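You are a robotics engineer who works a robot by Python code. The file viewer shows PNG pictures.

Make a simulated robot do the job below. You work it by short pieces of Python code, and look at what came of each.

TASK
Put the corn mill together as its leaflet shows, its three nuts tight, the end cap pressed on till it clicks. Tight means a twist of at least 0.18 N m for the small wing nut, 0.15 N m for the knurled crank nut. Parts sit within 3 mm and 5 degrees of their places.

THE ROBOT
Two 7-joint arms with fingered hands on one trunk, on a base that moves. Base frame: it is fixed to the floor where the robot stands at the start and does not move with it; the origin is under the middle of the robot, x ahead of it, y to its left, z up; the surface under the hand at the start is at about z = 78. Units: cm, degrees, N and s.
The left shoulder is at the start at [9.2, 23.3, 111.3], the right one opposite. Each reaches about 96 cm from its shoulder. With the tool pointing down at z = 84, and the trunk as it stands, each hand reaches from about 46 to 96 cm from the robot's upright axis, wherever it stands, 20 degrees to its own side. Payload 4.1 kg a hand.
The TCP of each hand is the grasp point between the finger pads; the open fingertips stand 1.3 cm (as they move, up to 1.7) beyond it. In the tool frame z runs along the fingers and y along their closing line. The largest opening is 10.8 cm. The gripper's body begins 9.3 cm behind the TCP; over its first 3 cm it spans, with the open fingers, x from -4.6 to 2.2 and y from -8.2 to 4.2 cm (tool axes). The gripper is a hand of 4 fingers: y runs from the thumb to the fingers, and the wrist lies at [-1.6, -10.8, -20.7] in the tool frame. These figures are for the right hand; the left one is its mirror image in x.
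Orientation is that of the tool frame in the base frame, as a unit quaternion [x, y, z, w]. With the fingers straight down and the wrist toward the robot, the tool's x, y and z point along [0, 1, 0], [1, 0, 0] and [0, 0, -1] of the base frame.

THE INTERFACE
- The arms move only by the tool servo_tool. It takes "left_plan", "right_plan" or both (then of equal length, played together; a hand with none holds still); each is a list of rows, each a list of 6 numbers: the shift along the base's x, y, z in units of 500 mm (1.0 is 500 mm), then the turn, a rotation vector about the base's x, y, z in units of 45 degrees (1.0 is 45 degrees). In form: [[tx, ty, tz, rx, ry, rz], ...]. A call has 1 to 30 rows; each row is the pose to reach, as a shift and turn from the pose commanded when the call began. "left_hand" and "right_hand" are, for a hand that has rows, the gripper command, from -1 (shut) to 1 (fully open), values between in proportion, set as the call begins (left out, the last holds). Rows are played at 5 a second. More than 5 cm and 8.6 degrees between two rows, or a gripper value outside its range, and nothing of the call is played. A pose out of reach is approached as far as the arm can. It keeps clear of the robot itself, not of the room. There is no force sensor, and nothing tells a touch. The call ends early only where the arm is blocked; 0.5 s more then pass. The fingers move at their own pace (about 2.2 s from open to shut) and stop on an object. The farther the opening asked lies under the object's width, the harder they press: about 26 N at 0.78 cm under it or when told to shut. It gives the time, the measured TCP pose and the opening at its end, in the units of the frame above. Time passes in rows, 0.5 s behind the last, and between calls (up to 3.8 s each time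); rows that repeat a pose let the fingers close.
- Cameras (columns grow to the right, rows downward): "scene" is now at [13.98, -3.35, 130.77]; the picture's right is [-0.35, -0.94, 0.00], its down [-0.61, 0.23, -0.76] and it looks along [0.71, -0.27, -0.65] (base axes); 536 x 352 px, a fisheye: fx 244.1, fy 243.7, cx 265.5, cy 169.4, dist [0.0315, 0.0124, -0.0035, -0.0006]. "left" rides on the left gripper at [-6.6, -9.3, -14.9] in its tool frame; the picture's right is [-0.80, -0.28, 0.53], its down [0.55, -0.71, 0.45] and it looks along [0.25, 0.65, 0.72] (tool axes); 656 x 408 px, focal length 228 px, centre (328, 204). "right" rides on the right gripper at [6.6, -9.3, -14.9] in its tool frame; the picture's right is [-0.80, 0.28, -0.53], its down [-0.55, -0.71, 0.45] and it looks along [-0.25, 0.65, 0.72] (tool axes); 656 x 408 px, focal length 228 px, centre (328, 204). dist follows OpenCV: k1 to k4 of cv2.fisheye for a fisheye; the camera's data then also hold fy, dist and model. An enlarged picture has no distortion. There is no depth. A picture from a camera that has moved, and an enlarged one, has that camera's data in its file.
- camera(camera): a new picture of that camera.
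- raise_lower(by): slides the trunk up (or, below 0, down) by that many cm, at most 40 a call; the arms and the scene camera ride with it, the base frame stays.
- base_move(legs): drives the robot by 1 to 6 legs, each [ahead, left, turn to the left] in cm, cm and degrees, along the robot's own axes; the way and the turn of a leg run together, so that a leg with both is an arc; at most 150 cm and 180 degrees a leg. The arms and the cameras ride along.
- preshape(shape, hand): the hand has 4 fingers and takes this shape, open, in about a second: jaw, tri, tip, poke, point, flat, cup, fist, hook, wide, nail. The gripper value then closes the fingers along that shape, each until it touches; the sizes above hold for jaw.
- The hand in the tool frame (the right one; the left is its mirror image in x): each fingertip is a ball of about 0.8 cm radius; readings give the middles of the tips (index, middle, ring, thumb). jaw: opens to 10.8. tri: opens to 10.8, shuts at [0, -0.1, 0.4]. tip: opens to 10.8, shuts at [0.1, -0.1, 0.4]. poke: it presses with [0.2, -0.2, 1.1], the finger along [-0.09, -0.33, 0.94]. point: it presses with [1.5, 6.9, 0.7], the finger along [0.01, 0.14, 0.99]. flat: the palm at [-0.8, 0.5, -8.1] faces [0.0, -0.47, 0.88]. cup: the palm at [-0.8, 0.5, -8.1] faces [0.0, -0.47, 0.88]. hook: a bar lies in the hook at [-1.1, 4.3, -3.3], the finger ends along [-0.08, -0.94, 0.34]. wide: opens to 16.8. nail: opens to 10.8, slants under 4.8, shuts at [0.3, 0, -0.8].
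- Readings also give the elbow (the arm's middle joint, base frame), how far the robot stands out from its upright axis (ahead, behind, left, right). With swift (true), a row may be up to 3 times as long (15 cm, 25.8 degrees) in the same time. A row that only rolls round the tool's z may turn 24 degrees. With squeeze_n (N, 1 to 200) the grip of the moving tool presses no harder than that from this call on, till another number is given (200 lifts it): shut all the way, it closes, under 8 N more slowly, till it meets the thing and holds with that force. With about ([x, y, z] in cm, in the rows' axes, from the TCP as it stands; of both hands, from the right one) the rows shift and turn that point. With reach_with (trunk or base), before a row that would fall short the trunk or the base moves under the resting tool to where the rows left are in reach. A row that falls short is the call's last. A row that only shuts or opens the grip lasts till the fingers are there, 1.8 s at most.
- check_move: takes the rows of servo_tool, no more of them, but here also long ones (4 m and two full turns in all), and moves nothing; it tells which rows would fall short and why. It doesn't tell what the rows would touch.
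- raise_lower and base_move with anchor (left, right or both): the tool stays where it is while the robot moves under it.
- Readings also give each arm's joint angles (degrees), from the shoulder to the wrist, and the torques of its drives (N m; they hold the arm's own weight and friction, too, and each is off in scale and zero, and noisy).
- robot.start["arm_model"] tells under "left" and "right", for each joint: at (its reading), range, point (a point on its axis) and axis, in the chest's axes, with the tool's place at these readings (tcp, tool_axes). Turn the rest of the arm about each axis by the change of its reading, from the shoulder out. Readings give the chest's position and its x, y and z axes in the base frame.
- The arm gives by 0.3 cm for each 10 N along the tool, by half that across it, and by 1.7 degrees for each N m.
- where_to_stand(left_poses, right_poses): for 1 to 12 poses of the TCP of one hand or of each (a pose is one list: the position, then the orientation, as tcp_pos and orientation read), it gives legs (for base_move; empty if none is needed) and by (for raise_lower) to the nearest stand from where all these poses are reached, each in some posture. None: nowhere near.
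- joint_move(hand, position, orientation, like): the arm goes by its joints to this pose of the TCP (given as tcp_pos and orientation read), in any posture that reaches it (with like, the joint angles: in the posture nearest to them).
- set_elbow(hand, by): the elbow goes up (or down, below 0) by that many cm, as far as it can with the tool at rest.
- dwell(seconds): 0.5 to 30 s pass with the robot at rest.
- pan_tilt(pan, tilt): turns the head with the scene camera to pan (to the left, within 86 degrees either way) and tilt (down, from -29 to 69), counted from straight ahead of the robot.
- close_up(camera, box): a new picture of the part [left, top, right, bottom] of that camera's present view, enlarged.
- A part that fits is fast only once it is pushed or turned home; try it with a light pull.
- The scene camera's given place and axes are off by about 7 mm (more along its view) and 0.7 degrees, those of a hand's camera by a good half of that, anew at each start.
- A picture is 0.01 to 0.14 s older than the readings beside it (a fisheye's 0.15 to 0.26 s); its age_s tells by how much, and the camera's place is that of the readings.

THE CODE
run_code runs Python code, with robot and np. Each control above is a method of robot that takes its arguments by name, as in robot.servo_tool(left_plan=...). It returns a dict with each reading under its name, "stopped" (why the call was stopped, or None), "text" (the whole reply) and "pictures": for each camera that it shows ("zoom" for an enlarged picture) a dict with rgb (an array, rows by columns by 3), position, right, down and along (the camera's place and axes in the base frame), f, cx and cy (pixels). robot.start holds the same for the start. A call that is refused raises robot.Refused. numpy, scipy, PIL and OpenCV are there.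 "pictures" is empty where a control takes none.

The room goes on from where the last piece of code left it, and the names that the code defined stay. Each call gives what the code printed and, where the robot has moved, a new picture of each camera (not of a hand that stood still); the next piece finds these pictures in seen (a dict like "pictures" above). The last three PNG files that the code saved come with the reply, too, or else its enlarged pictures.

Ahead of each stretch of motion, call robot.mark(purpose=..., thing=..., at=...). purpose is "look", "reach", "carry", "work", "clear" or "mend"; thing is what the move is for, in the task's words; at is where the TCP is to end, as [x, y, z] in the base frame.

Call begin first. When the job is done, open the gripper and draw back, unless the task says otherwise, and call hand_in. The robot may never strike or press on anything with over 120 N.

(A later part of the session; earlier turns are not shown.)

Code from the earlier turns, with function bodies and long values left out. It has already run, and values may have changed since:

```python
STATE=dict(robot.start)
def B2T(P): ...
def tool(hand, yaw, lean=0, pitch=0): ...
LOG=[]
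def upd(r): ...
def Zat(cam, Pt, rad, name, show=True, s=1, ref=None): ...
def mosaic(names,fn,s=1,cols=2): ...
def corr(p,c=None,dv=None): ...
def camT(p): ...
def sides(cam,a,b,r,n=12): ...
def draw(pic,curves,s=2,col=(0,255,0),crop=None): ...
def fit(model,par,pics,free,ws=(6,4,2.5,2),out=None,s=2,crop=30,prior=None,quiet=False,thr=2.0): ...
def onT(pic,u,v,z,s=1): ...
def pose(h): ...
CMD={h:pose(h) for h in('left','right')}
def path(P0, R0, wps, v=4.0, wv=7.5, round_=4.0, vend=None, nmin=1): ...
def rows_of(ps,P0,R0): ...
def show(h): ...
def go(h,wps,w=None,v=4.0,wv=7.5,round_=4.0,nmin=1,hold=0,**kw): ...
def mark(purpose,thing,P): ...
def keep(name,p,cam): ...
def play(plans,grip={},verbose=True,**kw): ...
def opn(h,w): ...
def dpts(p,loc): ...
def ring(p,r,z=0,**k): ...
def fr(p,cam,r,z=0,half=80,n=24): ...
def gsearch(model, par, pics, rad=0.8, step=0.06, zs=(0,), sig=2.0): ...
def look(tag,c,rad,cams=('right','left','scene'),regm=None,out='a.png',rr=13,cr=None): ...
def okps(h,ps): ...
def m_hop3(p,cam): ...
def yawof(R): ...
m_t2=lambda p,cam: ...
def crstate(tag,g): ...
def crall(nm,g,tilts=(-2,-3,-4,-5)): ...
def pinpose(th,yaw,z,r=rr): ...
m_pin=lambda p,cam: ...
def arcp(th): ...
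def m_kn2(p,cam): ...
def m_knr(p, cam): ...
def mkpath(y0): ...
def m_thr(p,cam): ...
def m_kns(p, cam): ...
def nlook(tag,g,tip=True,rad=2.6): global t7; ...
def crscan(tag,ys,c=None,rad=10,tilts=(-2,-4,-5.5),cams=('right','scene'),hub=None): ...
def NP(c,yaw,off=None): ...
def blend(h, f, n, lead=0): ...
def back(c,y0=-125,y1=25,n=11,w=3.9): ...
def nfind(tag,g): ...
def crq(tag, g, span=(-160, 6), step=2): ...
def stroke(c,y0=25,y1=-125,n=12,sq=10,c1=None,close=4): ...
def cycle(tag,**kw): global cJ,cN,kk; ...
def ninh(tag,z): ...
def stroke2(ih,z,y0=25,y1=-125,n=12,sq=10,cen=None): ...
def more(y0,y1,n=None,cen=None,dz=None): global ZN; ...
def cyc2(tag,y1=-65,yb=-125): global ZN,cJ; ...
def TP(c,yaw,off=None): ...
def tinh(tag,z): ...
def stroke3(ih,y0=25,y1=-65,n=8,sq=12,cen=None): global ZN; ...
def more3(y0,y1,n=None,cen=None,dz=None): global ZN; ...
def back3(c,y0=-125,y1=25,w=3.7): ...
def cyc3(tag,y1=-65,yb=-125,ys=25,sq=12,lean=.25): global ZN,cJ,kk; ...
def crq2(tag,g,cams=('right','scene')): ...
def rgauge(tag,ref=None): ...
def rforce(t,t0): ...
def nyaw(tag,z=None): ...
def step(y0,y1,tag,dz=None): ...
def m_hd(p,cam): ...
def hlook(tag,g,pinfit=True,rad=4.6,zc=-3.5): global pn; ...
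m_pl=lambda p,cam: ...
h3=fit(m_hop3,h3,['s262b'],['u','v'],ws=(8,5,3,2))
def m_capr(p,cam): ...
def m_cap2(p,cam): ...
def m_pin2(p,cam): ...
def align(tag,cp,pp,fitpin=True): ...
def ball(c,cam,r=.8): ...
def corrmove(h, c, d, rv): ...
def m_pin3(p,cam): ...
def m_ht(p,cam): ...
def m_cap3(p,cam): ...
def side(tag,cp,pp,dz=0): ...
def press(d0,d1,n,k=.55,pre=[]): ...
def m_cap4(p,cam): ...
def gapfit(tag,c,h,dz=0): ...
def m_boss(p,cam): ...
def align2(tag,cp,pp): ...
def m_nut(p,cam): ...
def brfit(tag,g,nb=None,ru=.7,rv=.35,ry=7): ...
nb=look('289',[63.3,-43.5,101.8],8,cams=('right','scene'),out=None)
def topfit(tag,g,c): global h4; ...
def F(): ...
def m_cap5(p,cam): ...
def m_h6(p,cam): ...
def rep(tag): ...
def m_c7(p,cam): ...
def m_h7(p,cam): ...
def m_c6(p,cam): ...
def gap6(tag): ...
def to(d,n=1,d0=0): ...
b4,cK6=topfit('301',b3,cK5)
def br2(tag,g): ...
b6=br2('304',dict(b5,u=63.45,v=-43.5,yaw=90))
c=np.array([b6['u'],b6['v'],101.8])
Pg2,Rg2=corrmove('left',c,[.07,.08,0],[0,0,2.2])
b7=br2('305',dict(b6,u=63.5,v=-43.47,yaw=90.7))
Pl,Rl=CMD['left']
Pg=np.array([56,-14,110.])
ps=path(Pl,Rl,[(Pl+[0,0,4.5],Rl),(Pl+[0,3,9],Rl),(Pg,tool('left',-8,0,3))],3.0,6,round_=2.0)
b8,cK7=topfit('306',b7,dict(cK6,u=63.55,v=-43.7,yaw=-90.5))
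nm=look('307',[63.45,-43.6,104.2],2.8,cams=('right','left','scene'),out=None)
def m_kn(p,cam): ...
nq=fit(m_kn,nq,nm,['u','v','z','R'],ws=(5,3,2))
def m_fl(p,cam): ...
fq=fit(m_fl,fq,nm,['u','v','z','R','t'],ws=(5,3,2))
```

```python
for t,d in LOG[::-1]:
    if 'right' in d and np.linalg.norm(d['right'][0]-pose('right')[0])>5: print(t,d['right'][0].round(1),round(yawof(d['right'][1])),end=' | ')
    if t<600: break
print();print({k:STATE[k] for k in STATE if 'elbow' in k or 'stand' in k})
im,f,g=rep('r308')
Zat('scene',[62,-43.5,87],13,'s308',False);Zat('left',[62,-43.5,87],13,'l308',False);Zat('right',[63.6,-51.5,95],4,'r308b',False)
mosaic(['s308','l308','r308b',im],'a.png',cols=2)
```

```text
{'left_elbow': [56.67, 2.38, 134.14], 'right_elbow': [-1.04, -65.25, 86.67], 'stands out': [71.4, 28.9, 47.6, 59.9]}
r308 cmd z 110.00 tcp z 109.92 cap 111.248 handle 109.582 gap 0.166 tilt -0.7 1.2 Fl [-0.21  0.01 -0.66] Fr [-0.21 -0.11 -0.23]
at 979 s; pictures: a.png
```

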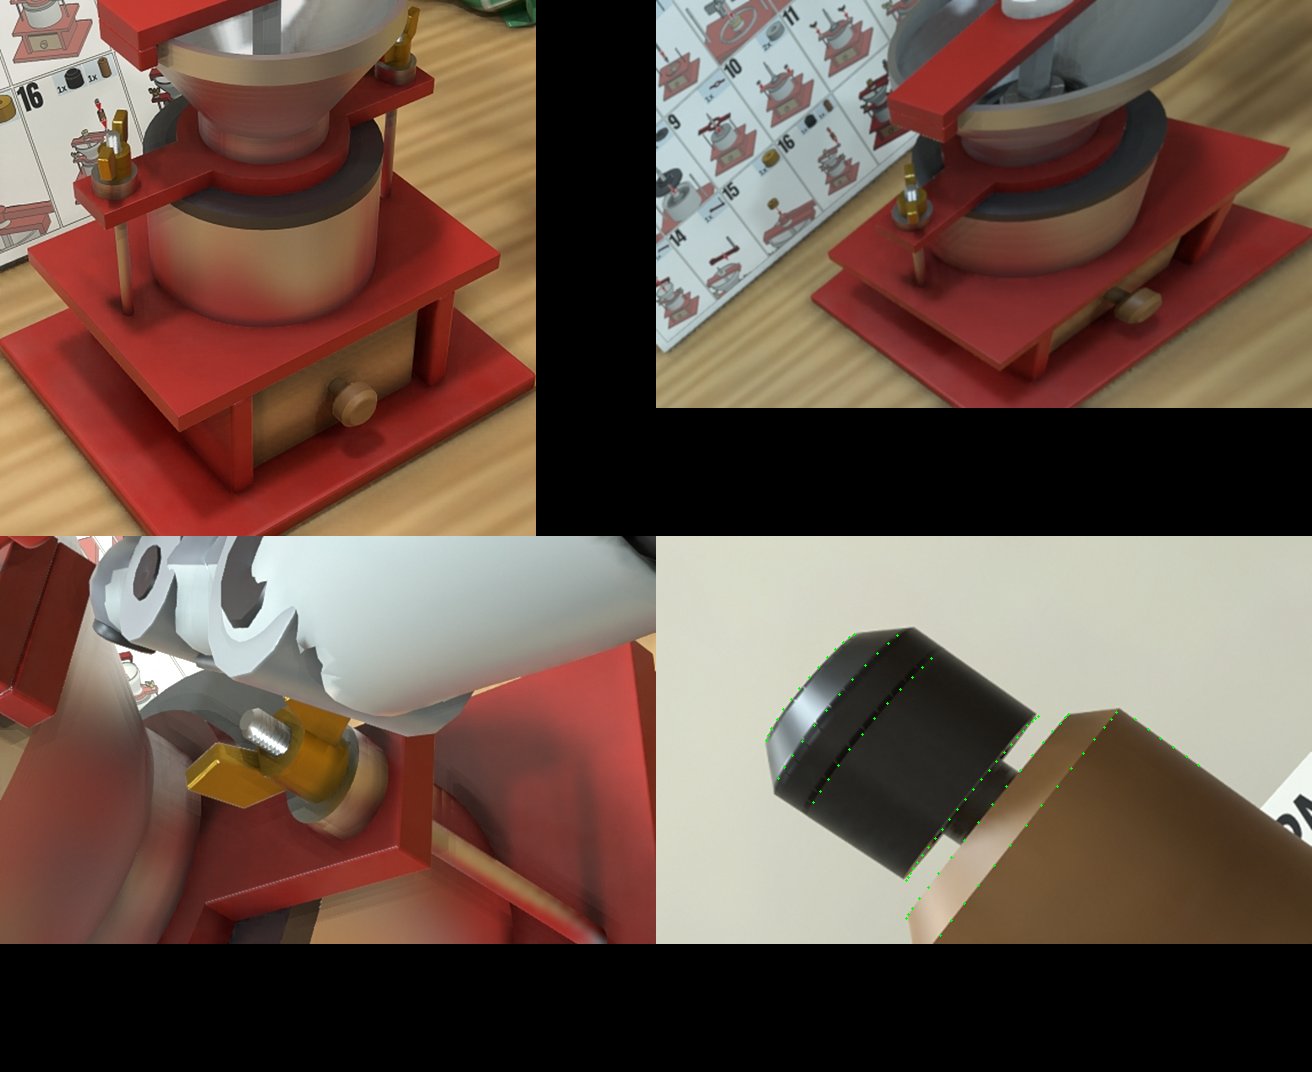

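```python
p=robot.camera(camera='scene')['pictures']['scene'];keep('s309',p,'scene')
print(onT('s309',435,134,77.9),onT('s309',340,88,77.9),onT('s309',400,243,0),onT('s309',422,258,0))
for t,d in LOG[::-1]:
    if 'right' in d and np.linalg.norm(d['right'][0]-pose('right')[0])>8:
        print(t,d['right'][0].round(1),end=' | ')
        if t<450: break
print('\nelbow',B2T(np.array(STATE['right_elbow'])))
Pr,Rr=CMD['right'];Pg=np.array([50,-60,103.])
pr=path(Pr,Rr,[(Pr+[-.4,-4,0],Rr),(Pg,Rr)],2.5,6,round_=2.5);print(len(pr))
r=robot.check_move(right_plan=rows_of(pr,*CMD['right']));print(r['text'][:900])
```

```text
[  46.03 -131.18   77.9 ] [ 106.41 -127.35   77.9 ] [  32.85 -131.75    0.  ] [  14.77 -134.41    0.  ]
16.8 [ 58.3 -62.9  96.9] | 
elbow [ 22.95 -61.09  86.67]
9
every row is in reach
right fingertips at the last pose, as now bent (base frame): [[24.9, -73.9, 103.2], [21.5, -78.4, 102.5], [20.7, -79.1, 100.8], [23.8, -73.3, 103.1]]
at 981 s; pictures: scene
```

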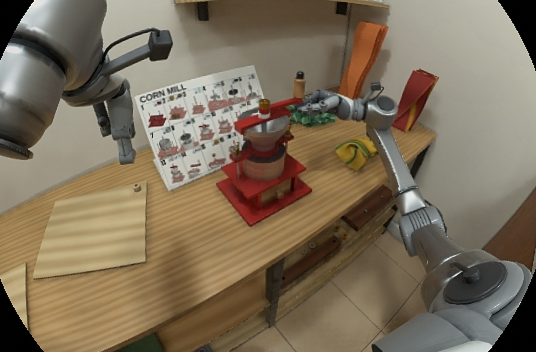

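```python
Pr,Rr=CMD['right'];Pg=np.array([47,-68,103.]);mark('clear','corn mill',Pg)
pr=path(Pr,Rr,[(Pr+[-.6,-5,0],Rr),(Pg,Rr)],2.5,6,round_=2.5)
Pl,Rl=CMD['left'];pl=path(Pl,Rl,[(Pl+[-3,5,0],Rl)],.7,6)
print(okps('right',pr),okps('left',pl))
play({'right':pr,'left':pl},{'right':10.8,'left':10.8})
upd(robot.dwell(seconds=1.0));show('left');show('right')
nm=look('310',[63.5,-46,96],18,cams=('right','scene'),out=None)
b9,_=brfit('311',b8,ru=.3,ry=2)
nb=look('312',[63.5,-48.5,105.5],8,cams=('right','scene'),out=None)
print(fit(m_hop3,h3,['r311','s311'],['u','v','z','a','b'],ws=(5,3,2),quiet=False) and '')
mosaic(nm+nb,'a.png',cols=2)
```

```text
(True, 'every row is in reach') (False, 'left hand would fall short: row 5, 6, 7, 8, 9, 10, 11 (row 5: joint 4, 6 at its end (1 is at the shoulder); short by 0.4 cm and 0.0 degrees; another posture of the arm re')
clock: 983.1
left_tcp_pos: [46.6, -31.34, 110.02]
left_orientation: [0.863, 0.504, 0.015, 0.022]
left_width: 10.57
left_shape: nail
left_fingertips: [[0.04, 6.14, 0.25], [0.89, -0.37, -5.12], [2.74, -0.79, -6.0], [0.71, -6.13, 0.22]]
left_joint angles: [95.6, 51.7, -48.7, 144.3, 86.3, -115.3, 114.3]
left_joint torques: [18.31, 6.31, 6.34, -4.75, -1.62, -0.38, 0.18]
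left_elbow: [62.6, -2.23, 121.79]
left hand out of reach, approached as far as the arm can: row 5 (row 5: joint 4, 6 at its end (1 is at the shoulder); short by 0.5 cm and 0.0 degrees)
right_tcp_pos: [32.19, -79.12, 101.67]
right_or
Traceback (most recent call last):
  File "code465", line 5, in <module>
    play({'right':pr,'left':pl},{'right':10.8,'left':10.8})
    ~~~~^^^^^^^^^^^^^^^^^^^^^^^^^^^^^^^^^^^^^^^^^^^^^^^^^^^
  File "code36", line 15, in play
    raise RuntimeError('move ended early')
RuntimeError: move ended early
at 983 s; pictures: scene, right, left
```

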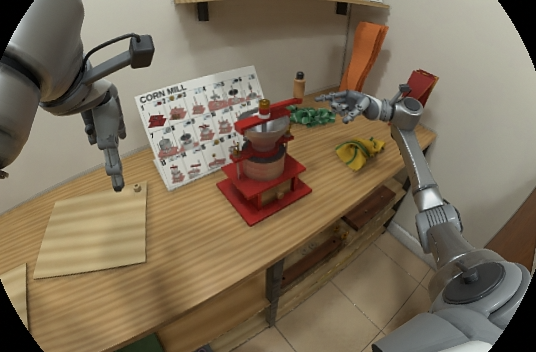

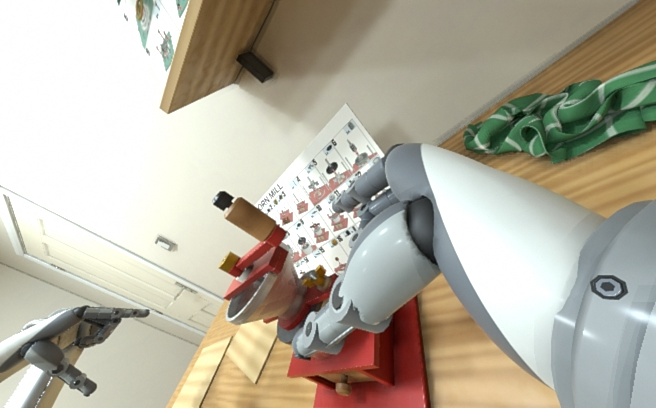

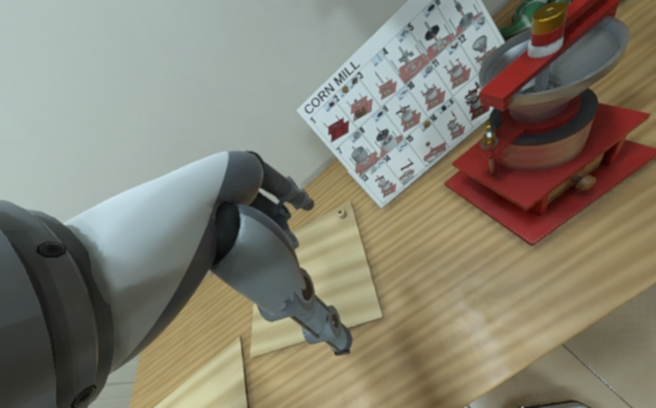

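```python
upd(robot.dwell(seconds=.5)) if False else None
show('left');show('right')
Pr,Rr_=CMD['right'];Pg=np.array([47,-68,103.]);mark('clear','corn mill',Pg)
pr=path(Pr,Rr_,[(Pg,Rr_)],2.5,6);ok=okps('right',pr);print(ok)
if ok[0]: play({'right':pr})
nm=look('310',[63.5,-46,96],18,cams=('right','scene'),out=None)
b9,nb9=brfit('311',b8,ru=.3,ry=2)
h9=fit(m_hop3,h3,nb9,['u','v','z','a','b'],ws=(5,3,2))
nb=look('312',[63.5,-48.5,105.5],8,cams=('right','scene'),out=None)
mosaic(nm+nb,'a.png',cols=2)
```

```text
left t 983.1 T [ 54.84 -12.08 110.02] err [0. 0. 0.] [-0. -0.  0.] w 10.57 tips [[0.04, 6.14, 0.25], [0.89, -0.37, -5.12], [2.74, -0.79, -6.0], [0.71, -6.13, 0.22]] q [95.6, 51.7, -48.7, 144.3, 86.3, -115.3, 114.3]
right t 983.1 T [ 58.95 -61.82 101.67] err [0. 0. 0.] [-0.  0. -0.] w 10.21 tips [[0.03, 5.63, 0.55], [-0.88, -0.4, -5.1], [-2.73, -0.68, -6.01], [-0.7, -6.07, 0.16]] q [27.7, 46.7, 13.3, 67.0, -61.8, 79.9, -164.0]
(True, 'every row is in reach')
right t 985.1 T [ 46.99 -68.12 103.14] err [-0.01 -0.12  0.14] [0. 0. 0.] w 10.21 tips [[0.03, 5.63, 0.55], [-0.88, -0.4, -5.1], [-2.73, -0.68, -6.01], [-0.7, -6.07, 0.16]] q [16.3, 53.2, 24.5, 69.3, -55.1, 89.2, -163.8]
r310 [ 0.   -0.03 -0.07 -0.01  0.02 -0.  ] s310 [-0.29 -0.05 -0.1  -0.07  0.14 -0.02] 
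r311 [ 0.   -0.03 -0.08 -0.01  0.02 -0.  ] s311 [-0.31 -0.04 -0.09 -0.06  0.15 -0.02] 
bridge {'u': 63.5, 'v': -43.45, 'z': 102.14, 'yaw': 91.33} 26.7 [np.float64(26.7), np.float64(26.7), np.float64(26.7), np.float64(23.9)]
{'u': 63.56, 'v': -43.5, 'z': 101.28, 'a': 0.01, 'b': -0.12} med px 0.23
r312 [-0.   -0.03 -0.07 -0.01  0.02 -0.  ] s312 [-0.32 -0.04 -0.09 -0.06  0.16 -0.01]
at 985 s; pictures: scene, right, a.png
```

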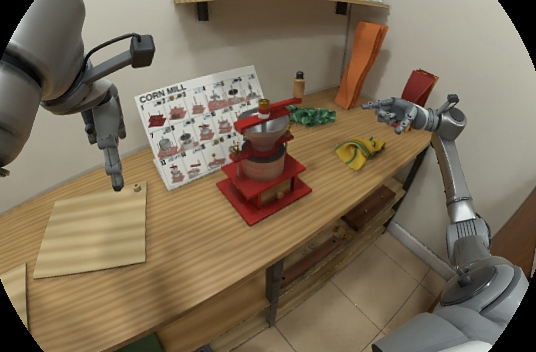

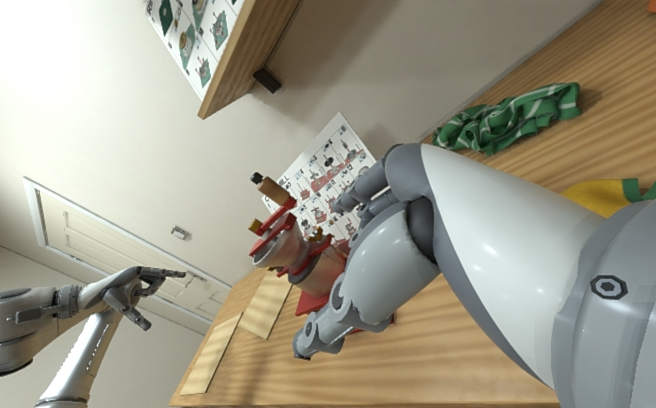

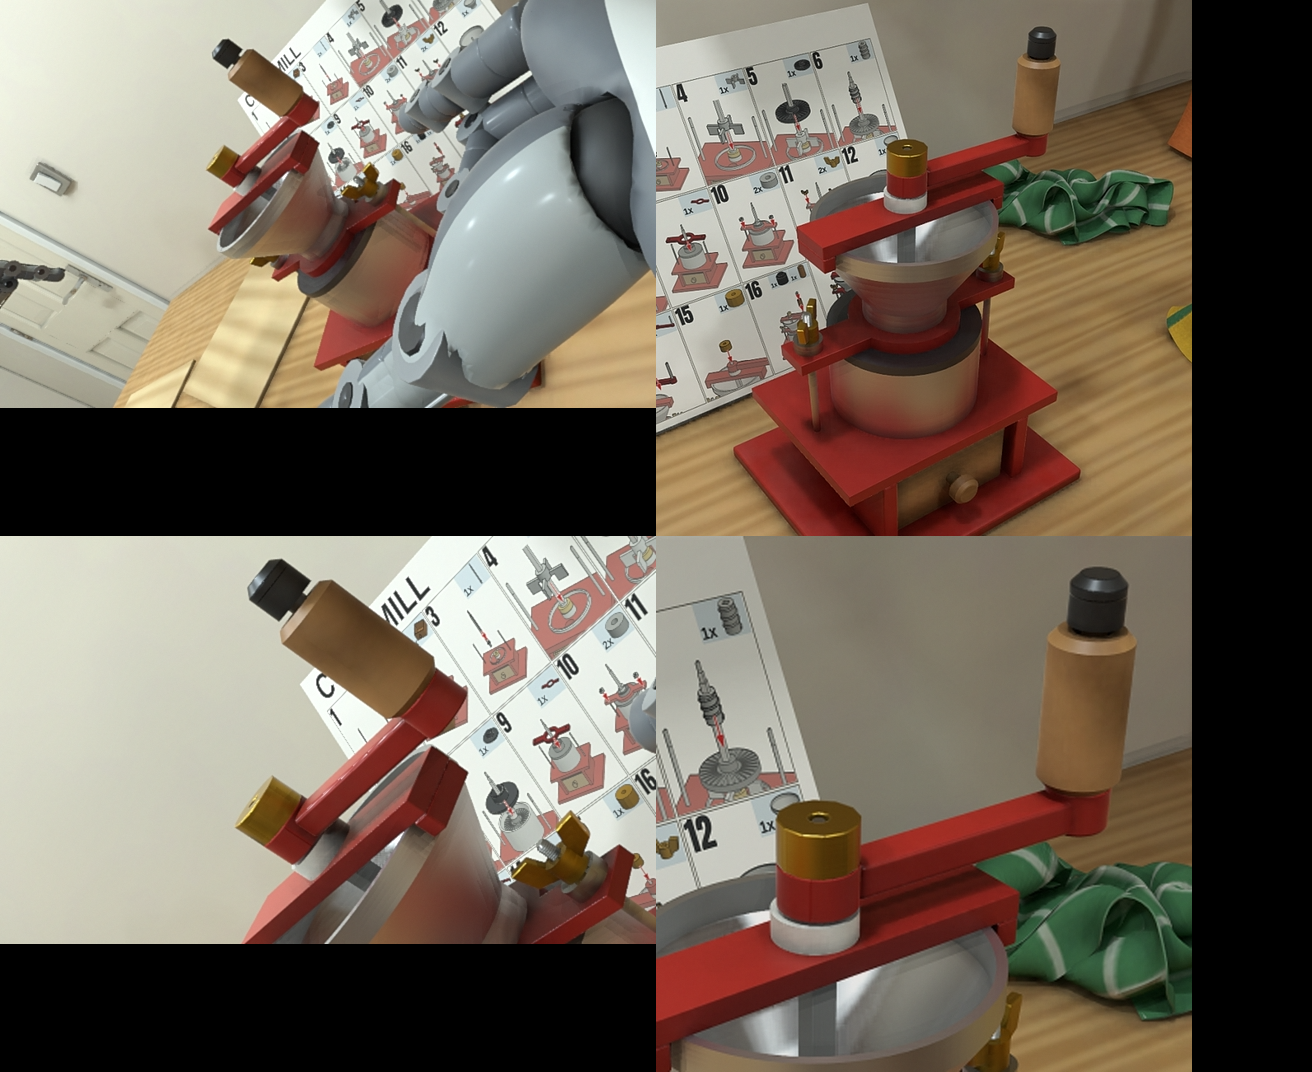

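Request:
hand_in()

```text
Handed in.
```

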